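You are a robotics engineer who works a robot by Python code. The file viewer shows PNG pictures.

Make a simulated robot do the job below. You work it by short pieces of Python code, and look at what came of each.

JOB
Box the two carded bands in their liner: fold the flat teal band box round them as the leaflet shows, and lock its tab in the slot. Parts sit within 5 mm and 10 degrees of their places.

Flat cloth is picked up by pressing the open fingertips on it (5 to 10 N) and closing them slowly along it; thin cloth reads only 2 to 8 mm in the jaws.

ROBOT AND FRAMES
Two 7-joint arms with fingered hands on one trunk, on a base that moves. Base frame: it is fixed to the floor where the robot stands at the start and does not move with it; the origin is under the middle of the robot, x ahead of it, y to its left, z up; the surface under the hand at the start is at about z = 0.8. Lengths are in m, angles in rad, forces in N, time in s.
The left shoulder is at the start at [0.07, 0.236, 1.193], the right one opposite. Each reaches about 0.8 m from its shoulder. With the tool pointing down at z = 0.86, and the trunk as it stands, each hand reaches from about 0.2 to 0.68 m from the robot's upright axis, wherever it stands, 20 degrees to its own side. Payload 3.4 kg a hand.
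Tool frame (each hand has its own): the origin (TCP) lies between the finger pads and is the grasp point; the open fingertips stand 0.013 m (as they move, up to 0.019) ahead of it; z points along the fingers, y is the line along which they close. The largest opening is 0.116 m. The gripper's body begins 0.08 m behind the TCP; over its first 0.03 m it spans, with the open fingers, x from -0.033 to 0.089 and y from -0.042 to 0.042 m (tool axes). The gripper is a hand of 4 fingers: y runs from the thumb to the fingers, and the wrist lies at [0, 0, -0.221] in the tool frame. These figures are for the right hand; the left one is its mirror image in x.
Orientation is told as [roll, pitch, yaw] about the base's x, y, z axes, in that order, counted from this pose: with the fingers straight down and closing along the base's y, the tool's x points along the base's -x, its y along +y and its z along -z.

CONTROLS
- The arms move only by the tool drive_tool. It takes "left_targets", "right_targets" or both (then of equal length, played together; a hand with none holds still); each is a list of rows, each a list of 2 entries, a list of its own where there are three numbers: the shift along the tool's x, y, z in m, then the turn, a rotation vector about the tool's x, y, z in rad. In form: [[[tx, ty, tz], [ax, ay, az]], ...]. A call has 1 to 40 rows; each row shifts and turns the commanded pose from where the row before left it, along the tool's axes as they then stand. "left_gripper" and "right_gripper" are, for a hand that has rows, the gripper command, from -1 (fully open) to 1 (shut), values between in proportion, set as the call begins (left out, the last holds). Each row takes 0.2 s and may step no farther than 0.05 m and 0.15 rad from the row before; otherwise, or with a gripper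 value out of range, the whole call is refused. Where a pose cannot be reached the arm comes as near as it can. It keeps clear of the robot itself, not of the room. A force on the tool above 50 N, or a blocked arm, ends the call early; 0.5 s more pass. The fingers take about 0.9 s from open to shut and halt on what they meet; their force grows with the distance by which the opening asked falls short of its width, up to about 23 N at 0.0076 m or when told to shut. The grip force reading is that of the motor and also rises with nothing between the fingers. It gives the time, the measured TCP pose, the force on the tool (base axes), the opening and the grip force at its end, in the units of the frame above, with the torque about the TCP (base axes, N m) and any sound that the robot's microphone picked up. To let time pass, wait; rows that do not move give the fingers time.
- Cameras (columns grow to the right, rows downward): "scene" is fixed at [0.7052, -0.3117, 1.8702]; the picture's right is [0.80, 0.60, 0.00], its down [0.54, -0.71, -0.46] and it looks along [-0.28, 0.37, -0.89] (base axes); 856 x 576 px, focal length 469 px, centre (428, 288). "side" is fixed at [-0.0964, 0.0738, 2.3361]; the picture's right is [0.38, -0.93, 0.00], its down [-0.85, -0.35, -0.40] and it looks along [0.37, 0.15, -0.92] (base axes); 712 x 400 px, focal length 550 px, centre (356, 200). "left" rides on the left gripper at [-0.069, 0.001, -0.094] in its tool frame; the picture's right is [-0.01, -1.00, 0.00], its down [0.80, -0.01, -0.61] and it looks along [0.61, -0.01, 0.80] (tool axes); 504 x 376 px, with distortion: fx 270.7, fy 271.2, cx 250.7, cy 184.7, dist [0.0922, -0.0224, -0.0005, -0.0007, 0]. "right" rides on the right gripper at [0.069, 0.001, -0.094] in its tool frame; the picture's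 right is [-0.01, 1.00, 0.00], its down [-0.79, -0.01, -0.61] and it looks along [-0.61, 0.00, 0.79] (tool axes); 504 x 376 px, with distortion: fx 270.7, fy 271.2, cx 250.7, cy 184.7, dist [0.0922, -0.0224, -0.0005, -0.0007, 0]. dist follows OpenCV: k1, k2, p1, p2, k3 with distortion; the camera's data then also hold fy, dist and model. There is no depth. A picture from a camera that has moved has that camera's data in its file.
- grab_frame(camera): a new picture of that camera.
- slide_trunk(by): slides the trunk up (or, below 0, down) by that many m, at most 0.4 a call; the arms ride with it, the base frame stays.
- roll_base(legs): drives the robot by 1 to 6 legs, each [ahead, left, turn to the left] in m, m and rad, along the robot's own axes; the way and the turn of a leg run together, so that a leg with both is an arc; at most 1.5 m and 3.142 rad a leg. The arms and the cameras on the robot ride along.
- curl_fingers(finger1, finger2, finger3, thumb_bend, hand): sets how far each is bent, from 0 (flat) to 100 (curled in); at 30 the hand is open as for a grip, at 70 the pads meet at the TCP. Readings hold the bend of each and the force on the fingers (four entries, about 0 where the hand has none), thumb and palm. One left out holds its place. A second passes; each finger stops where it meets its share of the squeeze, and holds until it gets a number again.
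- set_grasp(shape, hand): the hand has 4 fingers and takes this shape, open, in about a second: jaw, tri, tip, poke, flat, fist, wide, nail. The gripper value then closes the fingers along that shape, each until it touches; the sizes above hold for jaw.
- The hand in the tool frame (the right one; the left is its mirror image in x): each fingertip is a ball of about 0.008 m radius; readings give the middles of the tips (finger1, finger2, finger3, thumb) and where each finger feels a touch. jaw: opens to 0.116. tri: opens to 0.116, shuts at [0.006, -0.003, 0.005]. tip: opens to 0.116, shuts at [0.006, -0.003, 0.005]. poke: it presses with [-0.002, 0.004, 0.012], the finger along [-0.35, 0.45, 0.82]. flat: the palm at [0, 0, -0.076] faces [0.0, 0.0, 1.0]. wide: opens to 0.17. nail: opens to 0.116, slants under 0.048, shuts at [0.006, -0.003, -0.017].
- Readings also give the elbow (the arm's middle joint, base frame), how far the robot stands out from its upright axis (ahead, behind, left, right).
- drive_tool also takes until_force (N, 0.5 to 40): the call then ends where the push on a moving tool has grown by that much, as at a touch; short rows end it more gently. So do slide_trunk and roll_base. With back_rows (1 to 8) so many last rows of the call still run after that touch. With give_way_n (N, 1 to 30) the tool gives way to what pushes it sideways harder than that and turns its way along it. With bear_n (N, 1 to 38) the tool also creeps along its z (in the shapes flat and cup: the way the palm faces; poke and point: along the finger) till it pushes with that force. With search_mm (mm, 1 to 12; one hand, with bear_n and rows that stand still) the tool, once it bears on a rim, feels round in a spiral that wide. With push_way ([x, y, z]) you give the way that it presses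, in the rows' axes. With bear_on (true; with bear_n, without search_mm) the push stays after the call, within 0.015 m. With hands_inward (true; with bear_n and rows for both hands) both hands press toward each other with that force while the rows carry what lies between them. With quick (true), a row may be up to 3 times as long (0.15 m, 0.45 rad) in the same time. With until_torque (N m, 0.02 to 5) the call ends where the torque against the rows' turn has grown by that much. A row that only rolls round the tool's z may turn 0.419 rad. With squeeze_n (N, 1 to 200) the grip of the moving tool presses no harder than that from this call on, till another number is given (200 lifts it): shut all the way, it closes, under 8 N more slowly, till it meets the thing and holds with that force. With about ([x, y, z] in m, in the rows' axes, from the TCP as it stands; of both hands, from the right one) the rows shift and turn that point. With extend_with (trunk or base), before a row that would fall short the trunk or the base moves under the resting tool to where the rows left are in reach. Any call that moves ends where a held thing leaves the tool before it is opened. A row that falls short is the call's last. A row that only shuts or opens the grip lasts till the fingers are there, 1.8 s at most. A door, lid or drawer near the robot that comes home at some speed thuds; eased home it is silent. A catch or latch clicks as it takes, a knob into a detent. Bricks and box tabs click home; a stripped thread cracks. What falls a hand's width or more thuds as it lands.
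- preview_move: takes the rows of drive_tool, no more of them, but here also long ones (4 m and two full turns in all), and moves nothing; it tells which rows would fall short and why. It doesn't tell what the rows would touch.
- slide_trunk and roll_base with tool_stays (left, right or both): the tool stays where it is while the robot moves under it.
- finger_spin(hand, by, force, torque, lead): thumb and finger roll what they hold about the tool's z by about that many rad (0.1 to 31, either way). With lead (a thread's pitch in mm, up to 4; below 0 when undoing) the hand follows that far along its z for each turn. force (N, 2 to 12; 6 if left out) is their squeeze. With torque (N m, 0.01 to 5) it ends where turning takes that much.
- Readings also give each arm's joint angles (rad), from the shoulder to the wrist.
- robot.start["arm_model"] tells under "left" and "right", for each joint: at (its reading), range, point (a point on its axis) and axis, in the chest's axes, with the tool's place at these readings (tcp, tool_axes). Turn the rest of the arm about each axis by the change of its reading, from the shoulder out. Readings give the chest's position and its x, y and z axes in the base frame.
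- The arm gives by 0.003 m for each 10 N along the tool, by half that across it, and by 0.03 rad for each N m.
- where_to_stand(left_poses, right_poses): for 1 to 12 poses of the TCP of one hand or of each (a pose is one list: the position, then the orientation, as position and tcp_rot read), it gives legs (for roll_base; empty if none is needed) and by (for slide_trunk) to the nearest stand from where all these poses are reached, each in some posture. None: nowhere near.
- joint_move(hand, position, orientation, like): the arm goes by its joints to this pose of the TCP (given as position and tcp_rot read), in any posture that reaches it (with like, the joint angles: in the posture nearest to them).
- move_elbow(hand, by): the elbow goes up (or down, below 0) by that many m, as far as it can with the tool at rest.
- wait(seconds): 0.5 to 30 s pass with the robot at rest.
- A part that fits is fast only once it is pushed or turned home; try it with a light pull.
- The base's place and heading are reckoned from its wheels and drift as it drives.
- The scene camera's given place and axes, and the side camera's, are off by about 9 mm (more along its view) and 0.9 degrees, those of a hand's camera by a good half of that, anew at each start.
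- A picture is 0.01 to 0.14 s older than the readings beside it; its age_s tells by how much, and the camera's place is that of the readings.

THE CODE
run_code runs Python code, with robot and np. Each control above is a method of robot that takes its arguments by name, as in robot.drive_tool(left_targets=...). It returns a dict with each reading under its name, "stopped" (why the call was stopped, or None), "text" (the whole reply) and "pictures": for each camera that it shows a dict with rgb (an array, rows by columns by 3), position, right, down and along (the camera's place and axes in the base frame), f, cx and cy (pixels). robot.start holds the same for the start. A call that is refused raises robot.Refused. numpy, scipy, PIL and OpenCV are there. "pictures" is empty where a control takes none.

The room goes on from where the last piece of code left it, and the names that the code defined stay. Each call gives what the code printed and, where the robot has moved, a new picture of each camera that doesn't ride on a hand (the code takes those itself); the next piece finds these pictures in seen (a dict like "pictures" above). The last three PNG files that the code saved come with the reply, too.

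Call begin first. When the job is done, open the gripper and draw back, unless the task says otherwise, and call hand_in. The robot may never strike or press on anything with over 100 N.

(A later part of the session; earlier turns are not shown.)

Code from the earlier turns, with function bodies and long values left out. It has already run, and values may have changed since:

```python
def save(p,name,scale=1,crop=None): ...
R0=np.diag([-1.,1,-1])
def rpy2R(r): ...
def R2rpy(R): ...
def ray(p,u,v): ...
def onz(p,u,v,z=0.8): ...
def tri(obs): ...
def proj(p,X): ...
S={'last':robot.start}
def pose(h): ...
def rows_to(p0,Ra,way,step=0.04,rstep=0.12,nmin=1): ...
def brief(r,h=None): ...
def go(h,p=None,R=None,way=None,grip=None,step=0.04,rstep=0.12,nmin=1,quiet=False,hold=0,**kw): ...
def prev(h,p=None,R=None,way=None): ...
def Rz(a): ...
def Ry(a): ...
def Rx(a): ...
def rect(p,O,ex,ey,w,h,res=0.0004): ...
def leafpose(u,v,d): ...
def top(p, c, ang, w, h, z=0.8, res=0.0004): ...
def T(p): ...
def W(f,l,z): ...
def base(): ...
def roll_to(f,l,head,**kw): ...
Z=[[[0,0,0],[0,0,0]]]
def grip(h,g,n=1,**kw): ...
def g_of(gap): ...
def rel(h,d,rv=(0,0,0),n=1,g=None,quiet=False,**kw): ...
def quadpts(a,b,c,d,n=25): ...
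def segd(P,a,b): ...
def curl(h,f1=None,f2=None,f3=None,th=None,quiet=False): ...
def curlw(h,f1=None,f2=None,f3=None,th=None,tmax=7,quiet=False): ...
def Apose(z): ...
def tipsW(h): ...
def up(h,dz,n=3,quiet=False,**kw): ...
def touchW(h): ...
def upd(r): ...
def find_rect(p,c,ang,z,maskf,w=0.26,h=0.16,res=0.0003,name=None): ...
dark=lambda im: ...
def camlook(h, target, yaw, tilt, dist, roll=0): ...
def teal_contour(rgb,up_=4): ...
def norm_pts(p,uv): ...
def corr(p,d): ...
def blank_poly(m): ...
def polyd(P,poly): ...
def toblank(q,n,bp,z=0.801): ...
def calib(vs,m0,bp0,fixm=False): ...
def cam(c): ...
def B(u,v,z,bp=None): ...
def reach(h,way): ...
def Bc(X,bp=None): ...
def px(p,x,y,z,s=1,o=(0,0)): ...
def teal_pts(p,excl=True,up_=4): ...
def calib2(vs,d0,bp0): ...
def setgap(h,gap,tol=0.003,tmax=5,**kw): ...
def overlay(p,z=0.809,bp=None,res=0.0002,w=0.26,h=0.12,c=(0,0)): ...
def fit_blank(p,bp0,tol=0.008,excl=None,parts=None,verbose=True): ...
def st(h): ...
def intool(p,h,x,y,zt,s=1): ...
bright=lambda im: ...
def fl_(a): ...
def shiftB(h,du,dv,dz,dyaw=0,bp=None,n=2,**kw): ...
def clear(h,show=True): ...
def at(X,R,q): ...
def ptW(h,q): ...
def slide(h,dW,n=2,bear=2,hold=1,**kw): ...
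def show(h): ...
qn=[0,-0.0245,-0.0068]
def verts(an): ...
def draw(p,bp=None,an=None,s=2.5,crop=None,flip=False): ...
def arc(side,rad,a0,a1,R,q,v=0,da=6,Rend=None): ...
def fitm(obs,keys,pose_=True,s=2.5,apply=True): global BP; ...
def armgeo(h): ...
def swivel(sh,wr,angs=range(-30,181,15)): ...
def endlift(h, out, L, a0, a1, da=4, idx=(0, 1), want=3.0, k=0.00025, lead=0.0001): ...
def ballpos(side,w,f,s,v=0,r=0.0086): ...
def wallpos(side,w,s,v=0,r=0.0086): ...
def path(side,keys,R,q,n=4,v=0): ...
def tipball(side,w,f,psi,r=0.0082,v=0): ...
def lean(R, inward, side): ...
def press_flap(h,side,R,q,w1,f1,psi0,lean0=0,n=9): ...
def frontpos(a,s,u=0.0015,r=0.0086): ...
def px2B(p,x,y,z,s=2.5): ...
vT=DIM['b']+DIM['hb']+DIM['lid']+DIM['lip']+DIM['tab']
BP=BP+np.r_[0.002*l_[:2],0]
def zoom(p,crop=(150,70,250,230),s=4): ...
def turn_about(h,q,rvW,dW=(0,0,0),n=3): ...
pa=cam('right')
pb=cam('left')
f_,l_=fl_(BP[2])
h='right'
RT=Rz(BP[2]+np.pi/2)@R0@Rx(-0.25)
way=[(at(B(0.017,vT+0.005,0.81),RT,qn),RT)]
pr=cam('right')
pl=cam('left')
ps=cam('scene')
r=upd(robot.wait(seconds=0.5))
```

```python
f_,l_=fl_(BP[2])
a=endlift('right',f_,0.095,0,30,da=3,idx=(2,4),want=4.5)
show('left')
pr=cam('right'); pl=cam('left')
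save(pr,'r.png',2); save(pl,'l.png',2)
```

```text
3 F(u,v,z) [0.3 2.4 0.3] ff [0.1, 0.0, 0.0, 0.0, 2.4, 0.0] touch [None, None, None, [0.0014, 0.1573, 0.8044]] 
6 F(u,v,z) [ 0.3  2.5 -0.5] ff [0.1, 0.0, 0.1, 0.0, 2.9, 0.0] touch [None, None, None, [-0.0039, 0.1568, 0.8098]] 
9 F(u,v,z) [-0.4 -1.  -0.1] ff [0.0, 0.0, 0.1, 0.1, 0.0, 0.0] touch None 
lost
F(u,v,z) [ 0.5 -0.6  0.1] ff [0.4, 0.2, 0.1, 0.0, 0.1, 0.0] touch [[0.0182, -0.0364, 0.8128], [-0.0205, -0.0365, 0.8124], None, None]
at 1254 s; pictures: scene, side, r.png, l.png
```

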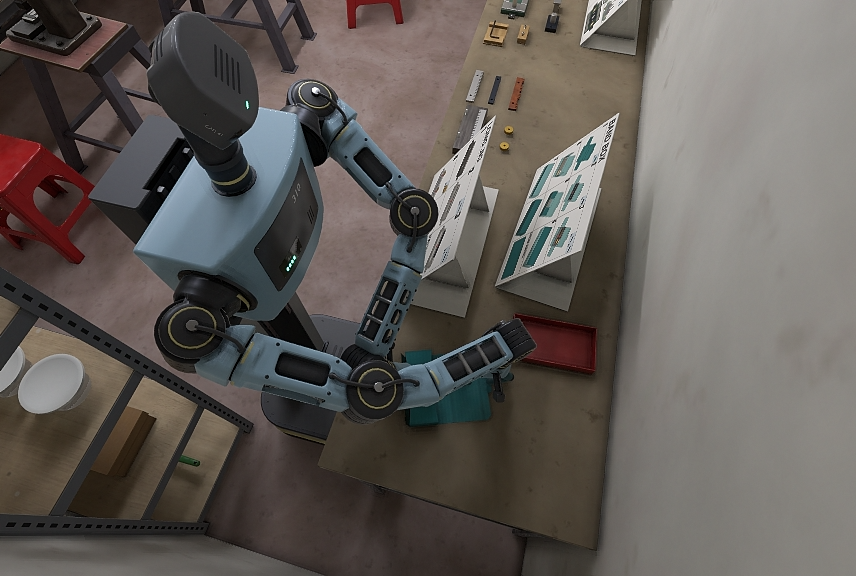

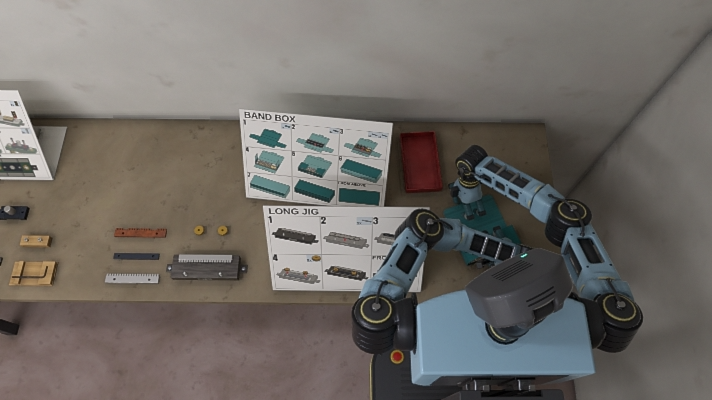

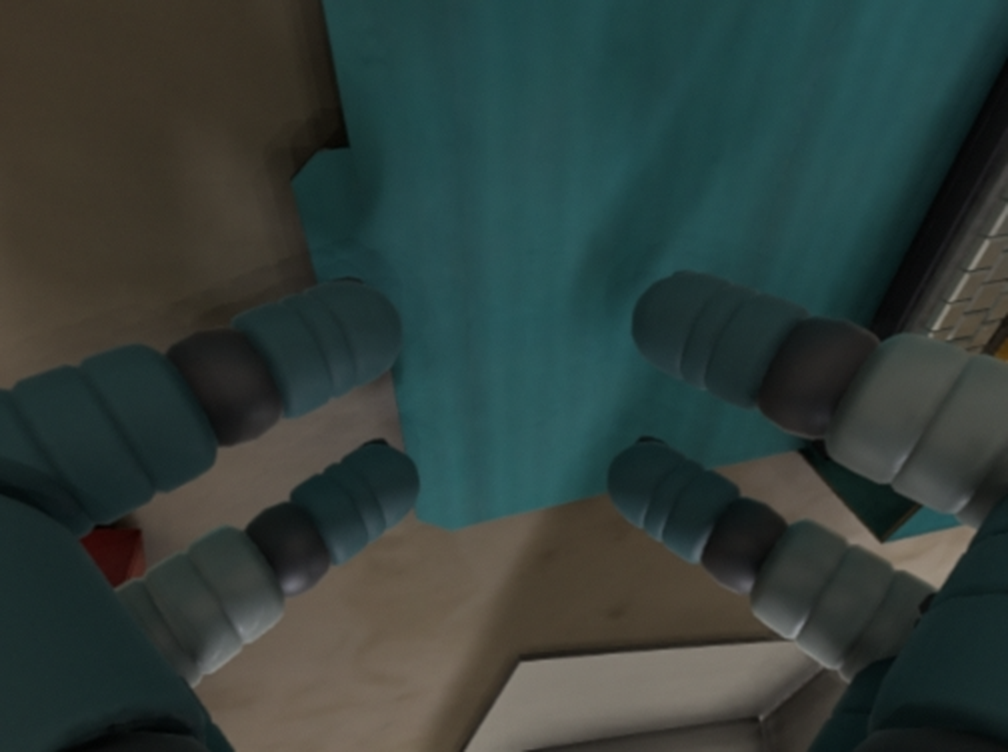

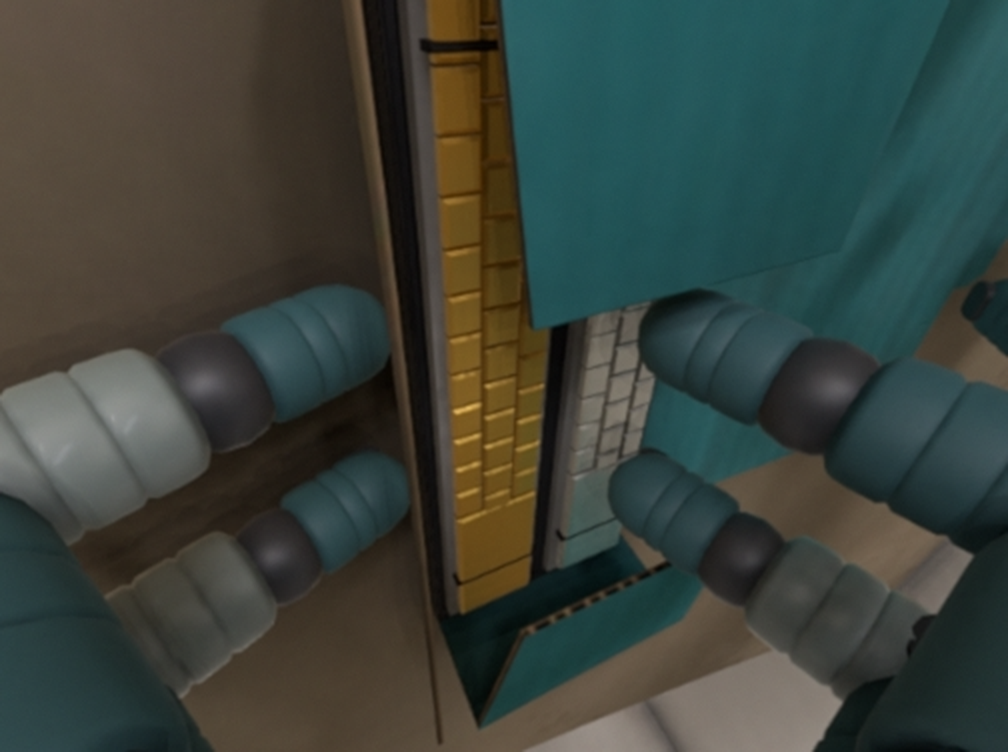

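```python
p,R=pose('right'); print(Bc(p+R@qn))
go('right',way=[(at(B(0.019,0.174,0.817),RT,qn),RT),(at(B(0.019,0.174,0.8035),RT,qn),RT)],step=0.01,quiet=True)
p,R=pose('right'); print(Bc(p+R@qn)); show('right'); show('left')
pr=cam('right')
save(draw(pr,crop=(200,0,900,800)),'r.png',1.4); save(zoom(pr,(130,40,290,230),6),'z.png')
```

```text
[0.0168 0.1534 0.8142]
[0.018  0.1738 0.8038]
F(u,v,z) [-0.4 -0.5 -0.2] ff [0.0, 0.1, 0.0, 0.0, 0.0, 0.0] touch None 
F(u,v,z) [ 0.2 -0.1 -0.5] ff [0.2, 0.2, 0.1, 0.0, 0.0, 0.0] touch None
at 1256 s; pictures: scene, side, r.png, z.png
```

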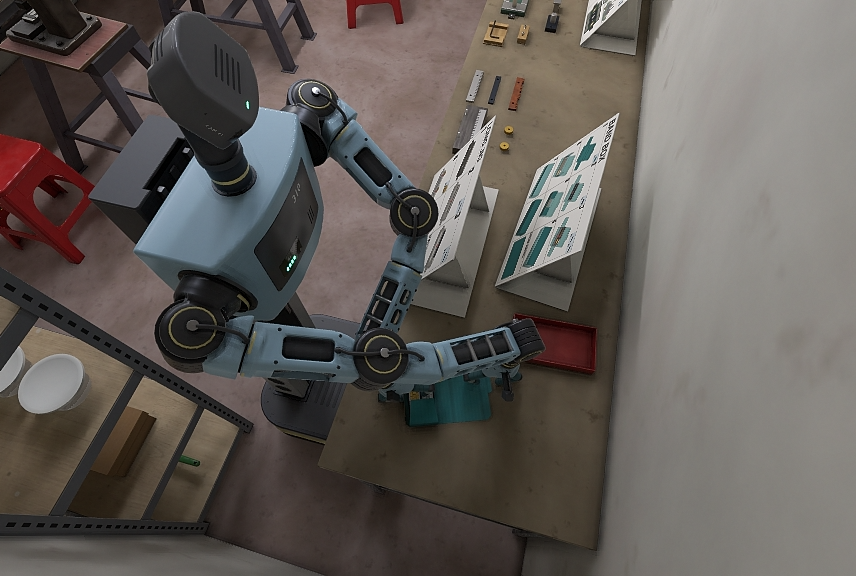

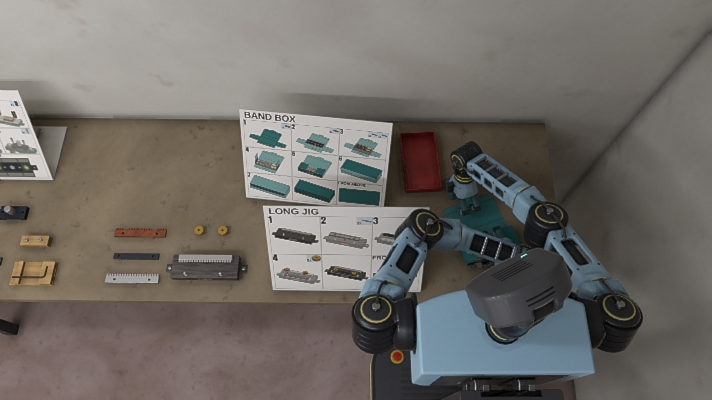

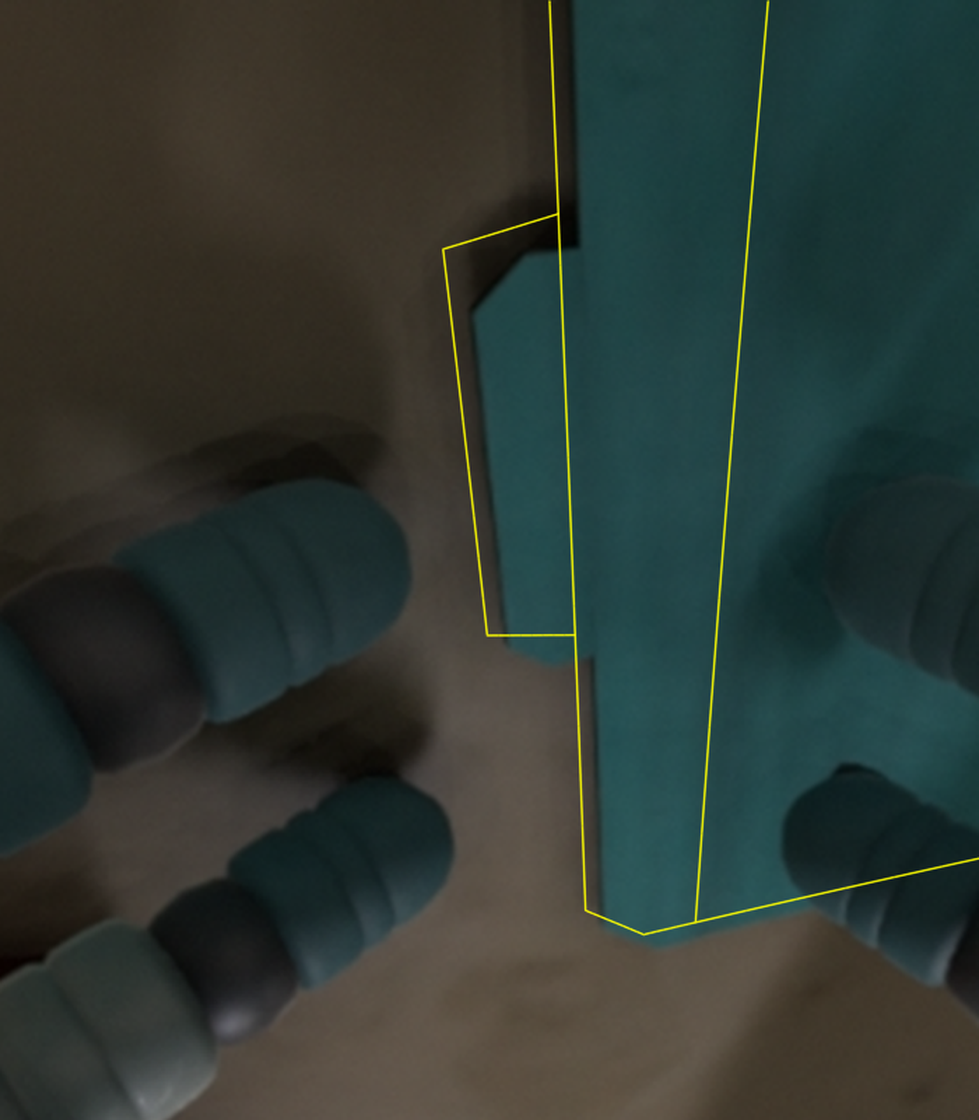

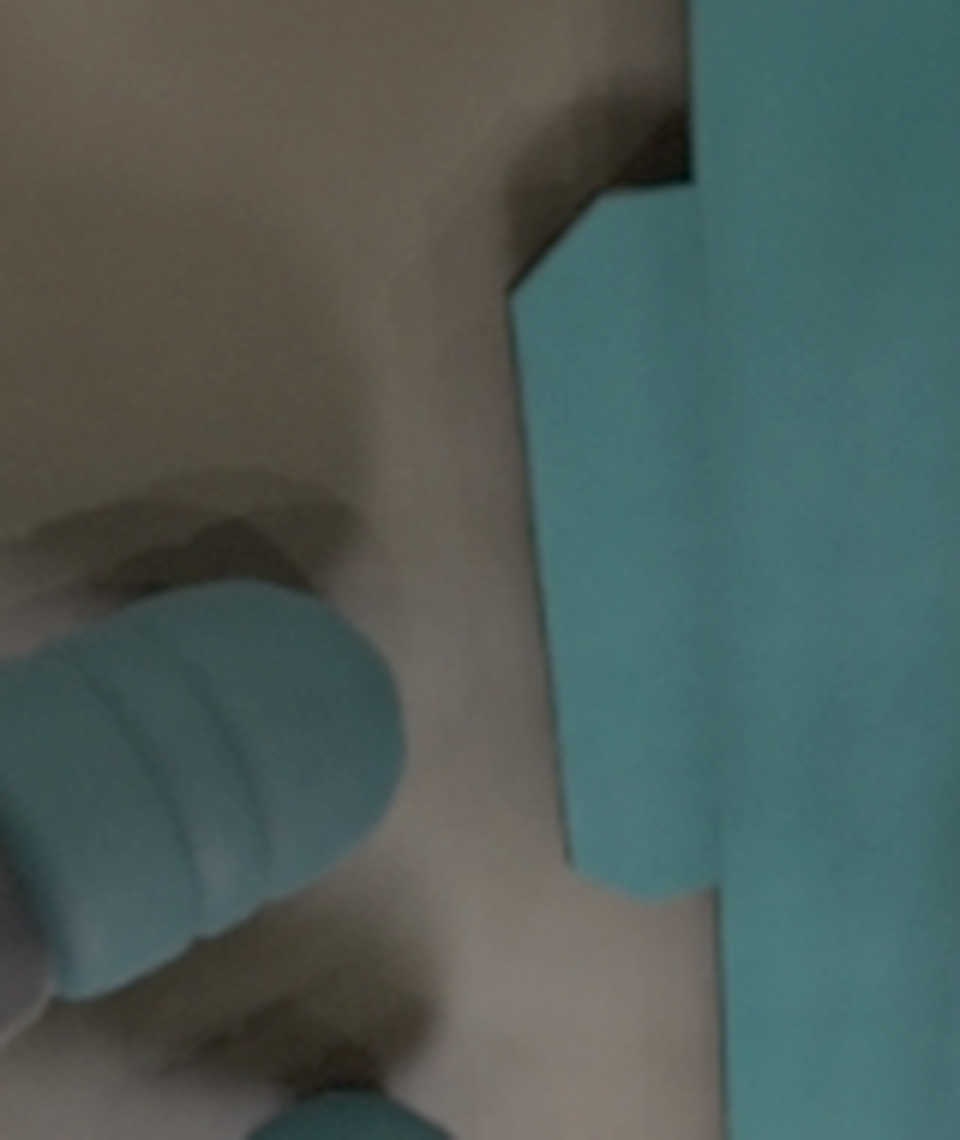

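```python
def nailB(h='right'):
    p,R=pose(h); return Bc(p+R@qn).round(4)
r=slide('right',-0.003*f_,n=2,bear=1.5,hold=2); print(nailB(),end=' '); show('right')
for i in range(12):
    r=slide('right',-0.0018*f_,n=1,bear=1.5,hold=1); print(nailB(),end=' '); show('right')
    if np.array(r['right_contact_force'])@f_>3.5: break
show('left')
pr=cam('right'); save(zoom(pr,(130,40,290,230),6),'z.png')
```

```text
[0.0196 0.1718 0.8017] F(u,v,z) [-0.1  0.2  0.1] ff [0.0, 0.1, 0.1, 0.0, 0.1, 0.0] touch None 
[0.0195 0.17   0.8016] F(u,v,z) [ 0.1 -0.3  3. ] ff [0.1, 0.0, 0.9, 0.0, 1.0, 0.0] touch [None, None, [0.038, 0.1707, 0.8003], [0.0054, 0.1709, 0.7996]] 
[0.0194 0.1676 0.8005] F(u,v,z) [ 0.3 -0.2  1.3] ff [0.1, 0.0, 1.1, 0.0, 0.1, 0.0] touch [None, None, [0.0389, 0.1686, 0.7989], None] 
[0.0203 0.1655 0.8006] F(u,v,z) [0.2 1.1 2.1] ff [0.0, 0.1, 1.9, 0.0, 0.1, 0.1] touch [None, None, [0.0388, 0.1664, 0.799], None] 
[0.0191 0.1645 0.8002] F(u,v,z) [-0.3  0.5  3.4] ff [0.0, 0.0, 1.6, 0.0, 1.0, 0.0] touch [None, None, [0.0377, 0.1657, 0.7982], [0.0053, 0.1661, 0.7999]] 
[0.0204 0.1619 0.8015] F(u,v,z) [0.5 0.5 3.1] ff [0.1, 0.0, 0.0, 0.0, 3.0, 0.0] touch [None, None, None, [-0.0037, 0.1626, 0.8002]] 
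[0.02   0.1599 0.8015] F(u,v,z) [1.2 1.7 1. ] ff [0.1, 0.0, 0.0, 0.0, 2.9, 0.0] touch [None, None, None, [0.0013, 0.162, 0.8015]] 
[0.019  0.1581 0.802 ] F(u,v,z) [-0.1  1.4  1.5] ff [0.0, 0.0, 1.1, 0.0, 2.9, 0.0] touch [None, None, [0.0377, 0.1598, 0.8003], [0.0003, 0.1591, 0.8011]] 
[0.0184 0.1572 0.8005] F(u,v,z) [ 0.3  1.9 -0.4] ff [0.1, 0.0, 0.1, 0.0, 3.0, 0.0] touch [None, None, None, [-0.0017, 0.1573, 0.8012]] 
[0.0195 0.1562 0.8009] F(u,v,z) [-0.9  5.7  1.6] ff [0.1, 0.0, 0.3, 0.0, 6.1, 0.0] touch [None, None, None, [-0.0027, 0.1569, 0.8013]] 
F(u,v,z) [-0.4 -4.  -0.8] ff [2.2, 2.3, 0.0, 0.0, 0.0, 0.1] touch [[0.0185, -0.0398, 0.8119], [-0.0202, -0.0403, 0.811], None, None]
at 1265 s; pictures: scene, side, z.png
```

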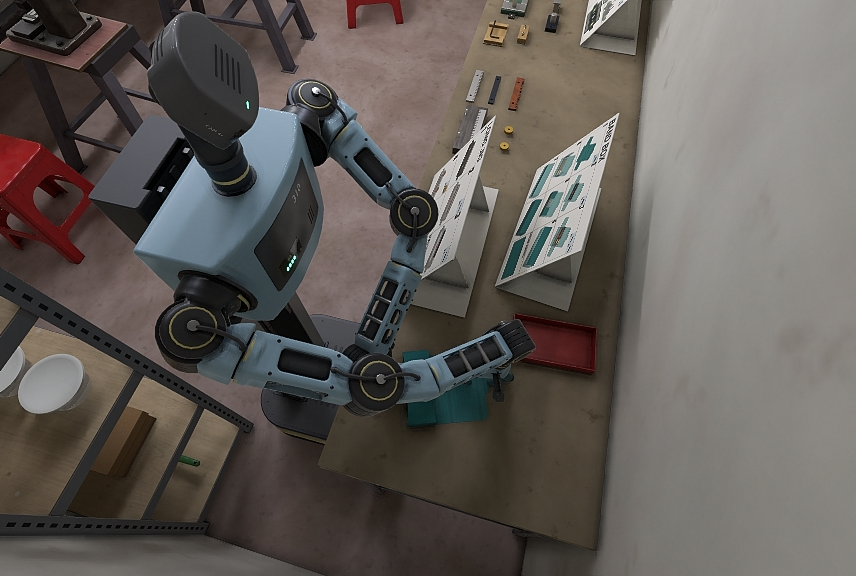

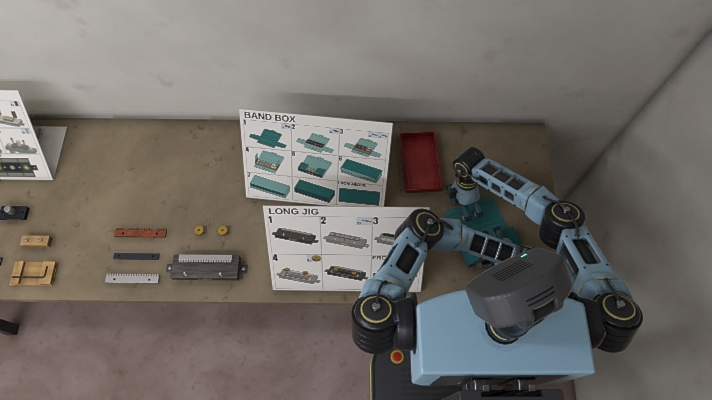

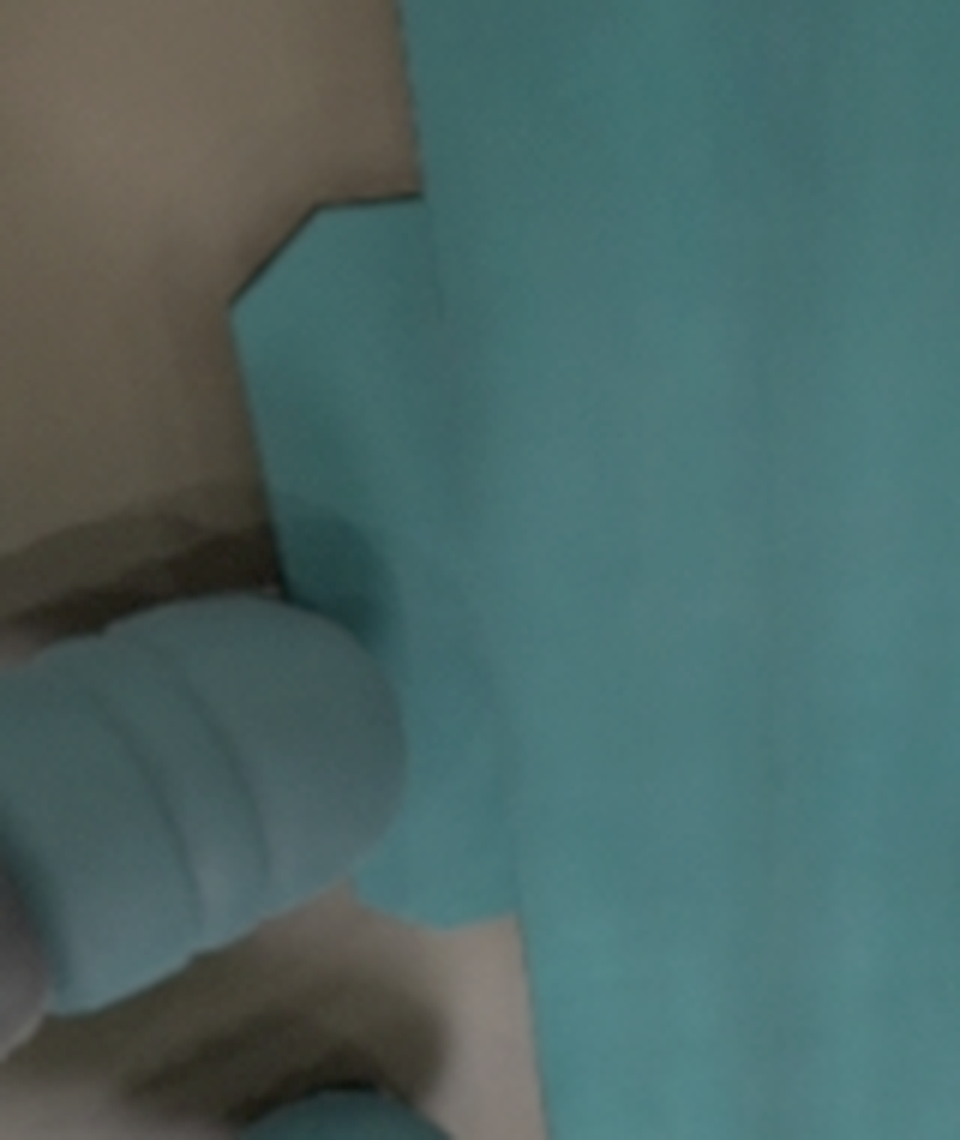

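```python
def pushlift(h,dW,way,bear,n=3,hold=0,**kw):
    p,R=pose(h); d=R.T@np.array(dW)/n
    rows=[[list(map(float,d)),[0,0,0]]]*n+Z*hold
    return upd(robot.drive_tool(**{h+'_targets':rows},bear_n=bear,push_way=list(map(float,R.T@np.array(way))),**kw))
zz=np.array([0,0,1.])
for i in range(4):
    r=pushlift('right',0.002*zz,-f_,6.5,n=3,hold=1); print(nailB(),end=' '); show('right')
    if r['right_finger forces'][4]<1: break
show('left')
pr=cam('right'); save(zoom(pr,(130,40,290,230),6),'z.png'); save(draw(pr),'r.png')
```

```text
[0.0188 0.154  0.8024] F(u,v,z) [-0.1  4.  -0.7] ff [0.1, 0.0, 0.0, 0.0, 4.1, 0.0] touch [None, None, None, [-0.0004, 0.1557, 0.8024]] 
[0.0195 0.1534 0.8041] F(u,v,z) [-0.6  6.   1.2] ff [0.0, 0.1, 0.0, 0.0, 5.8, 0.0] touch [None, None, None, [0.0013, 0.1544, 0.8046]] 
[0.0191 0.155  0.8068] F(u,v,z) [-0.4  3.9  2.2] ff [0.0, 0.0, 0.1, 0.1, 3.9, 0.0] touch [None, None, None, [-0.0003, 0.1556, 0.8063]] 
[0.0196 0.151  0.8068] F(u,v,z) [ 0.5  0.4 -0.5] ff [0.0, 0.1, 0.0, 0.0, 0.0, 0.1] touch None 
F(u,v,z) [ 0.1 -0.3 -0.1] ff [0.3, 0.4, 0.0, 0.1, 0.0, 0.1] touch None
at 1270 s; pictures: scene, side, z.png, r.png
```

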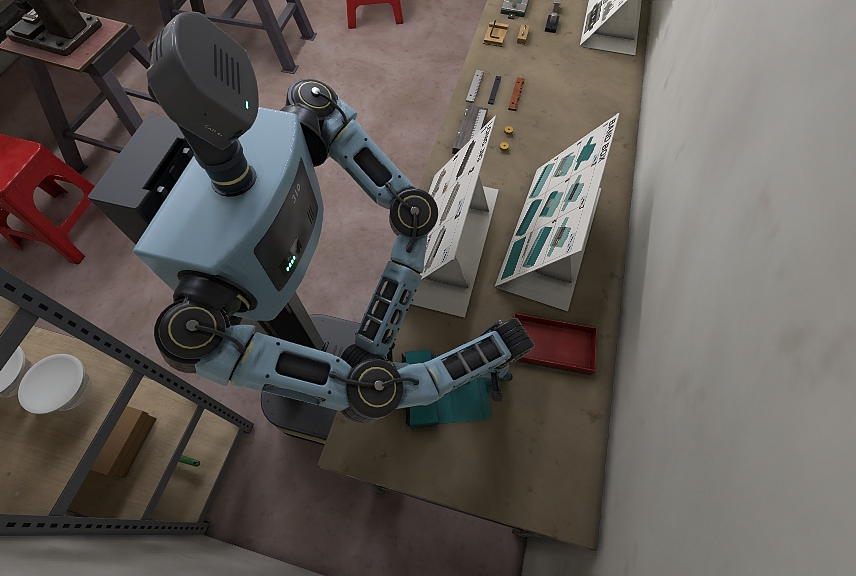

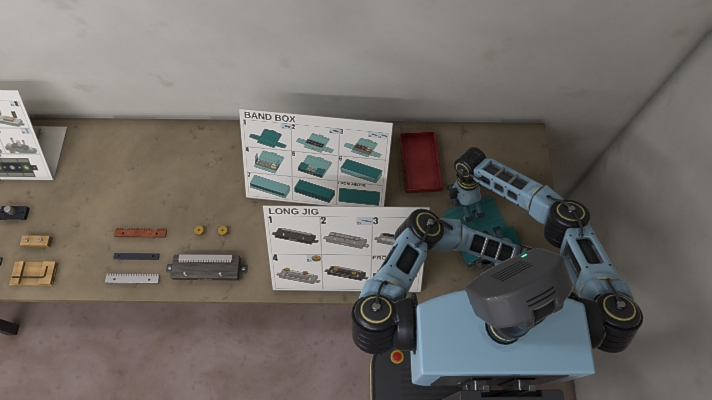

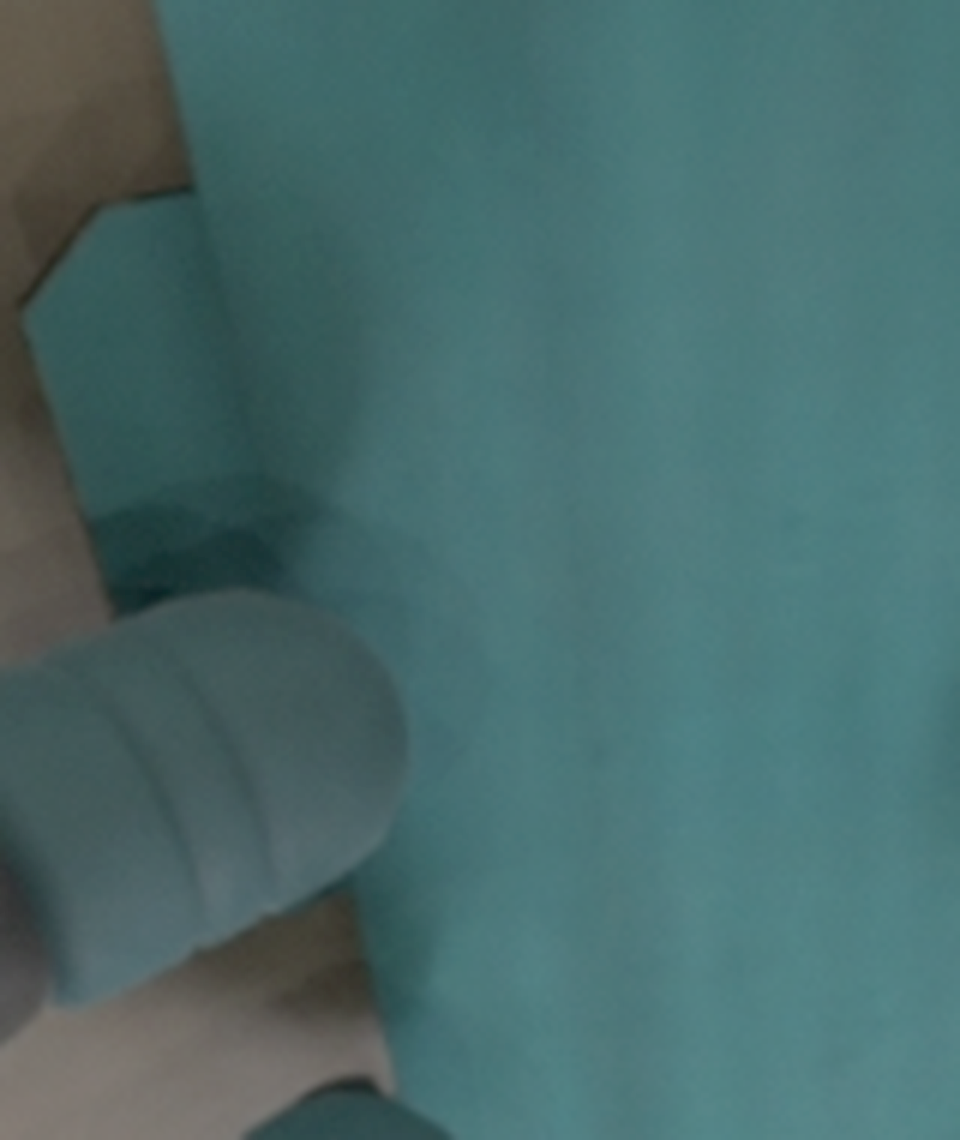

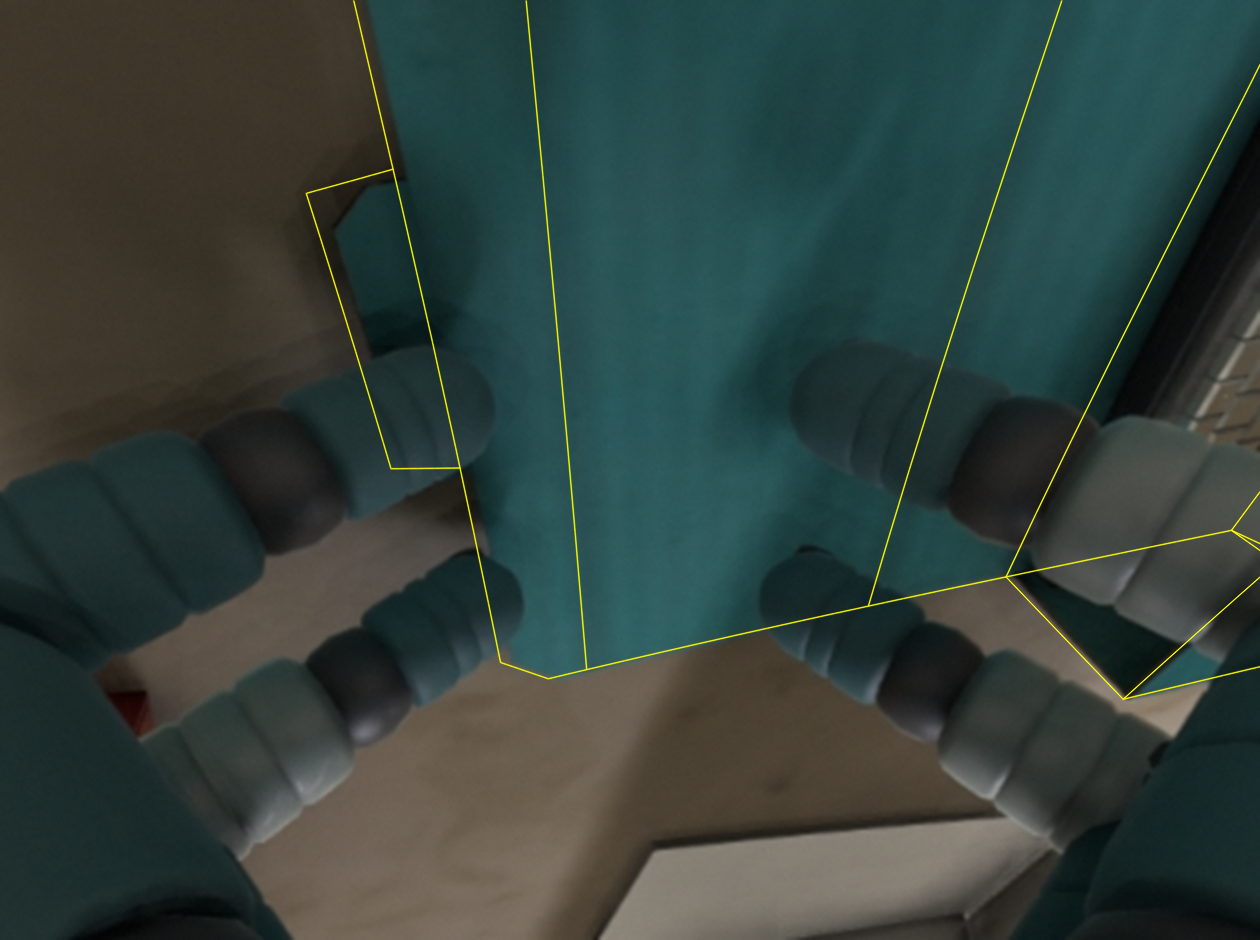

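```python
go('right',way=[(at(B(0.019,0.151,0.817),RT,qn),RT),(at(B(0.019,0.174,0.817),RT,qn),RT),(at(B(0.019,0.174,0.8035),RT,qn),RT)],step=0.01,quiet=True)
print(nailB()); show('right'); show('left')
pr=cam('right')
save(draw(pr,crop=(200,0,900,800)),'r.png',1.4); save(zoom(pr,(130,40,290,230),6),'z.png')
```

```text
[0.0191 0.1741 0.8051]
F(u,v,z) [-0.4 -0.1  0.7] ff [0.1, 0.1, 0.0, 0.0, 0.0, 0.0] touch None 
F(u,v,z) [ 0.3 -0.2  0.2] ff [0.1, 0.2, 0.0, 0.0, 0.0, 0.0] touch None
at 1272 s; pictures: scene, side, r.png, z.png
```

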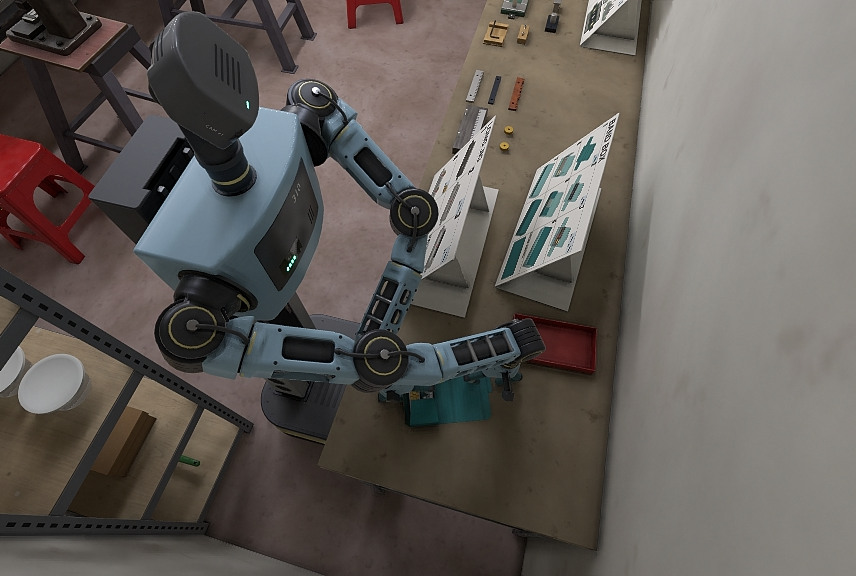

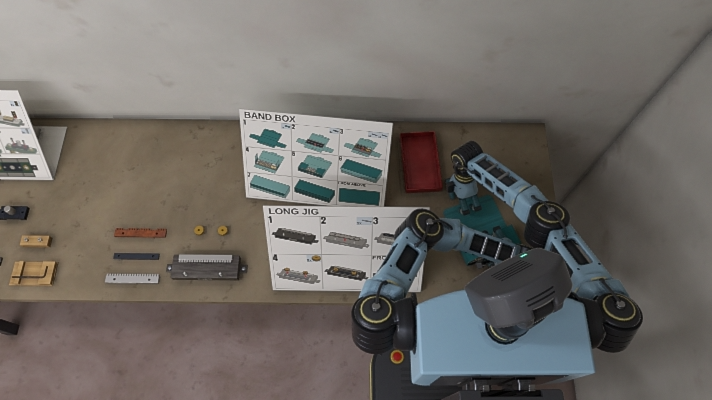

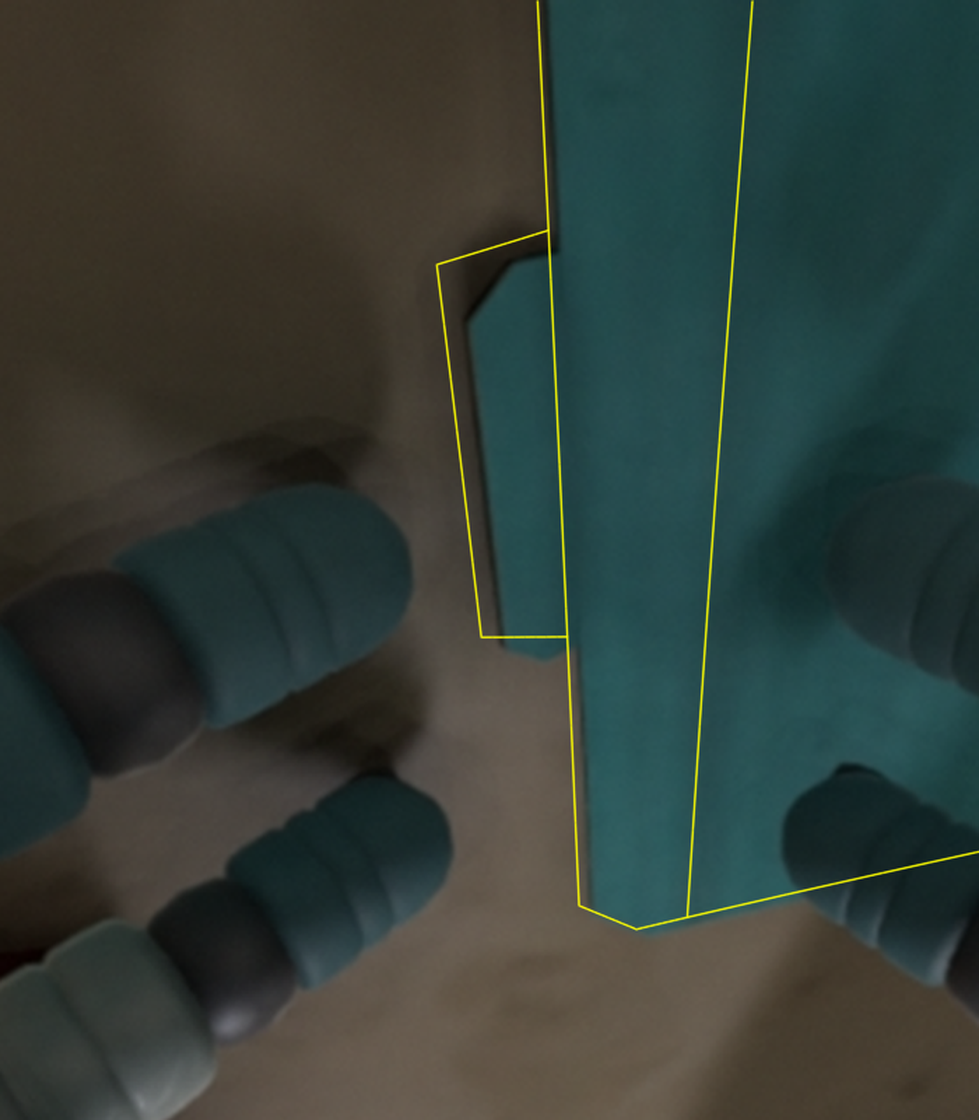

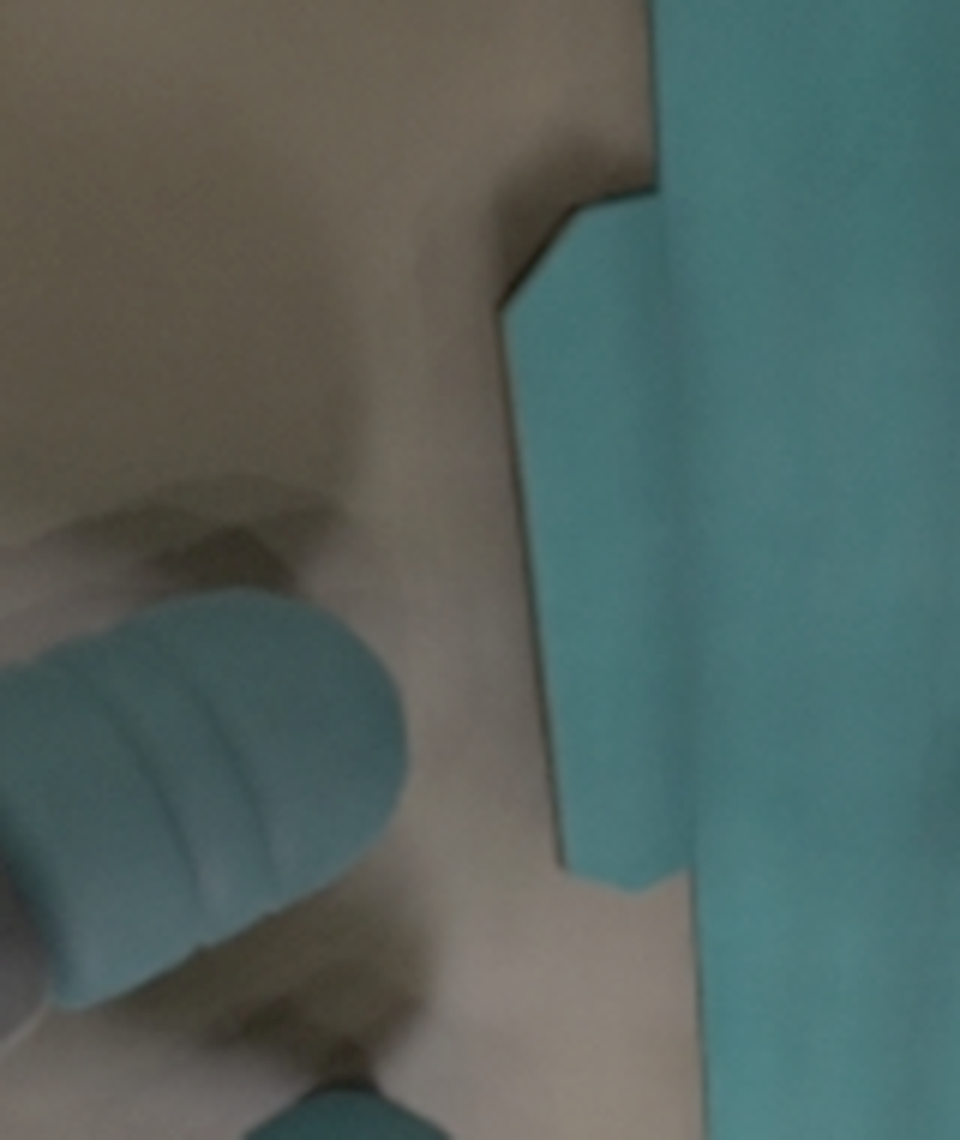

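```python
def ballB(h='right',i=3): return Bc(tipsW(h)[i]).round(4)
def st(h='right',i=3):
    print(ballB(h,i),end=' '); show(h)
r=shiftB('right',0,-0.004,-0.003,n=2); st()
r=slide('right',-0.002*f_,n=1,bear=1.0,hold=2); st()
for i in range(5):
    r=slide('right',-0.0015*f_,n=1,bear=1.0,hold=1); st()
    if np.array(r['right_contact_force'])@f_>1.5: break
show('left')
pr=cam('right'); save(zoom(pr,(130,40,290,230),6),'z.png')
```

```text
[-0.0008  0.1751  0.8104] F(u,v,z) [-0.   0.8  0.8] ff [0.0, 0.1, 0.5, 0.0, 0.0, 0.0] touch [None, None, [0.0385, 0.1728, 0.7998], None] 
[-0.0017  0.1738  0.8094] F(u,v,z) [-0.2 -0.1 -0.5] ff [0.1, 0.0, 0.1, 0.1, 0.0, 0.0] touch None 
[-0.0002  0.1718  0.8081] F(u,v,z) [-1.2  0.4  1.7] ff [0.1, 0.1, 1.7, 0.0, 0.0, 0.1] touch [None, None, [0.0387, 0.1683, 0.7976], None] 
[-0.0012  0.17    0.8094] F(u,v,z) [-0.1  0.9  0.8] ff [0.0, 0.0, 0.7, 0.0, 0.0, 0.0] touch [None, None, [0.0375, 0.1671, 0.7999], None] 
[-0.0023  0.1678  0.8096] F(u,v,z) [-0.2 -0.2  1.2] ff [0.1, 0.1, 0.8, 0.0, 0.4, 0.0] touch [None, None, [0.0364, 0.1652, 0.8003], [-0.0017, 0.1621, 0.8047]] 
[-0.0009  0.168   0.8098] F(u,v,z) [1.1 1.9 2.3] ff [0.0, 0.0, 1.5, 0.0, 1.5, 0.1] touch [None, None, [0.0385, 0.1647, 0.7997], [-0.0007, 0.1621, 0.8052]] 
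F(u,v,z) [ 0.4 -1.1 -0.1] ff [0.3, 0.1, 0.0, 0.1, 0.0, 0.0] touch None
at 1277 s; pictures: scene, side, z.png
```

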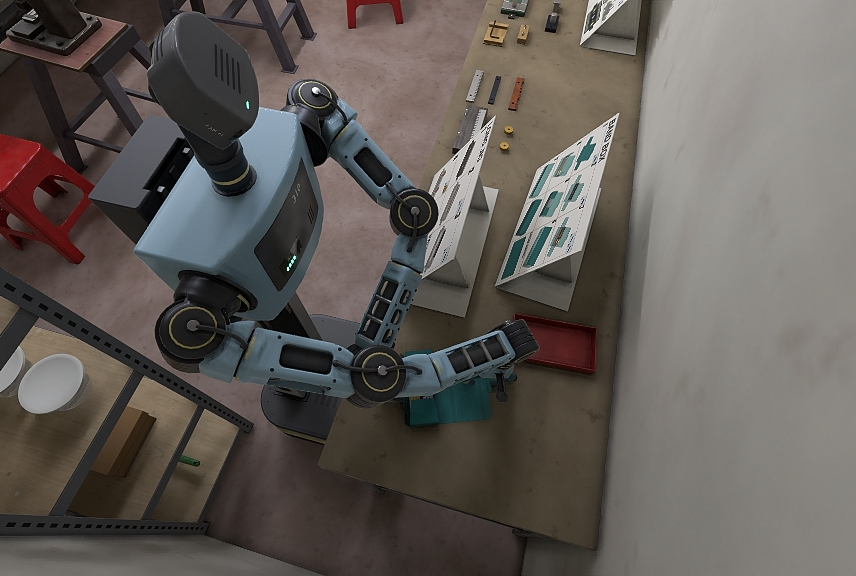

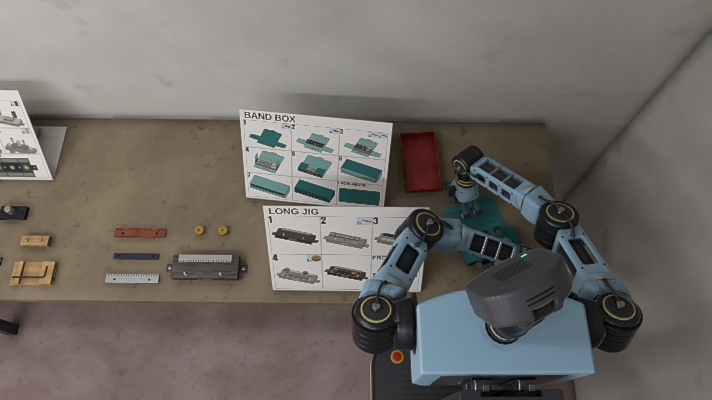

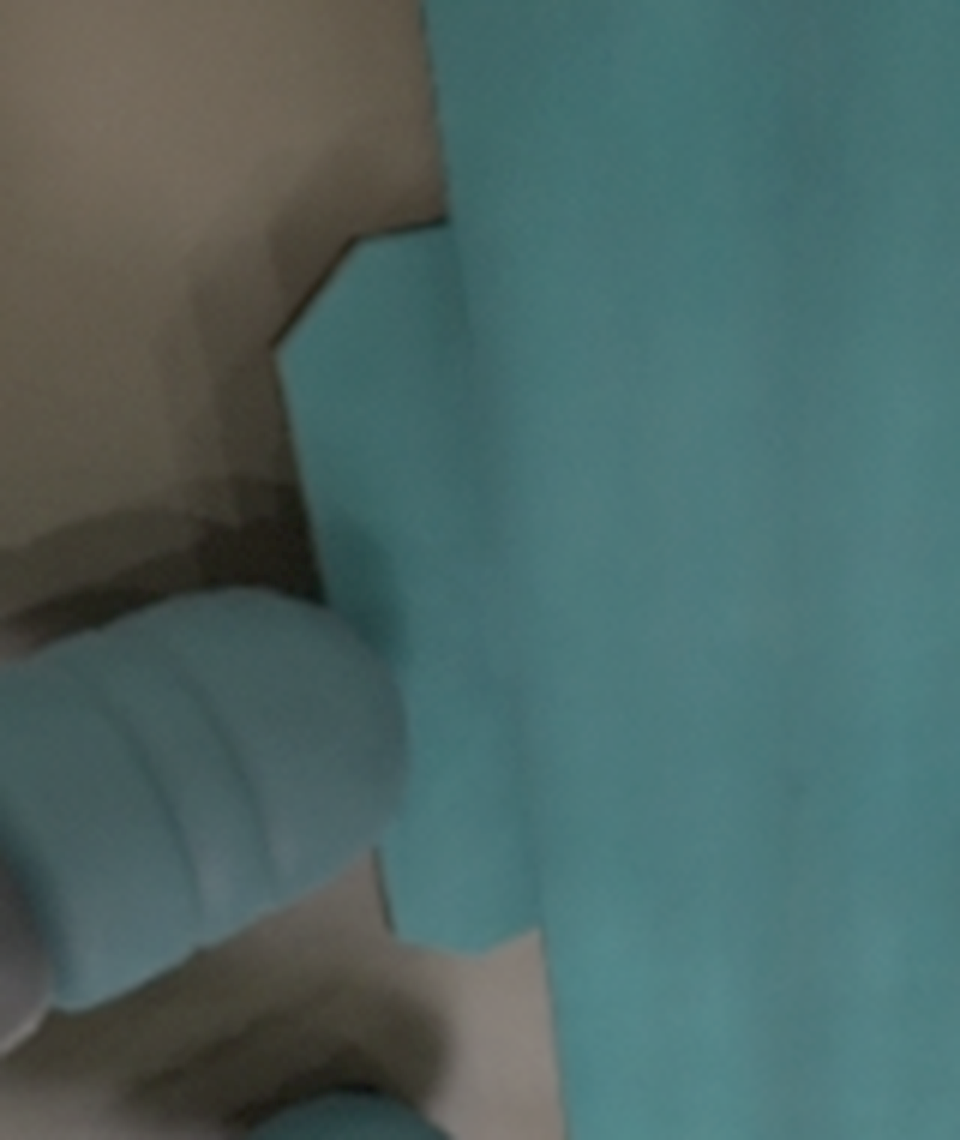

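```python
for d in [(-1.5,0.5),(-1.5,0.5),(-1.5,0.6),(-1.5,0.8),(-1.5,0.8),(-1.5,0.8)]:
    r=shiftB('right',0,d[0]*1e-3,d[1]*1e-3,n=1); st()
    if r['right_finger forces'][4]<0.3 or r['right_finger forces'][4]>7: break
show('left')
pr=cam('right'); save(zoom(pr,(130,40,290,230),6),'z.png')
```

```text
[-0.0003  0.1663  0.809 ] F(u,v,z) [0.2 1.6 1.7] ff [0.0, 0.0, 0.0, 0.0, 3.1, 0.0] touch [None, None, None, [-0.0015, 0.1617, 0.803]] 
[0.0001 0.1647 0.8091] F(u,v,z) [0.4 2.5 1.5] ff [0.0, 0.1, 0.1, 0.0, 4.3, 0.1] touch [None, None, None, [0.0002, 0.1617, 0.8035]] 
[0.0002 0.162  0.8117] F(u,v,z) [0.4 3.2 0.7] ff [0.0, 0.0, 0.0, 0.0, 3.8, 0.0] touch [None, None, None, [0.001, 0.159, 0.8045]] 
[-0.0003  0.161   0.8111] F(u,v,z) [0.3 3.  0.7] ff [0.0, 0.0, 0.0, 0.0, 4.7, 0.0] touch [None, None, None, [0.0012, 0.158, 0.8036]] 
[-0.0002  0.1588  0.8121] F(u,v,z) [0.3 4.9 2. ] ff [0.1, 0.0, 0.1, 0.1, 7.0, 0.1] touch [None, None, None, [0.0013, 0.1563, 0.8044]] 
[0.0005 0.158  0.8128] F(u,v,z) [-0.3  3.4  1. ] ff [0.1, 0.0, 0.0, 0.0, 8.4, 0.0] touch [None, None, None, [0.0021, 0.1543, 0.8058]] 
F(u,v,z) [-0.8 -2.4 -0.4] ff [1.4, 1.3, 0.0, 0.0, 0.1, 0.0] touch [[0.0174, -0.0408, 0.8105], [-0.0205, -0.0385, 0.8098], None, None]
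at 1281 s; pictures: scene, side, z.png
```

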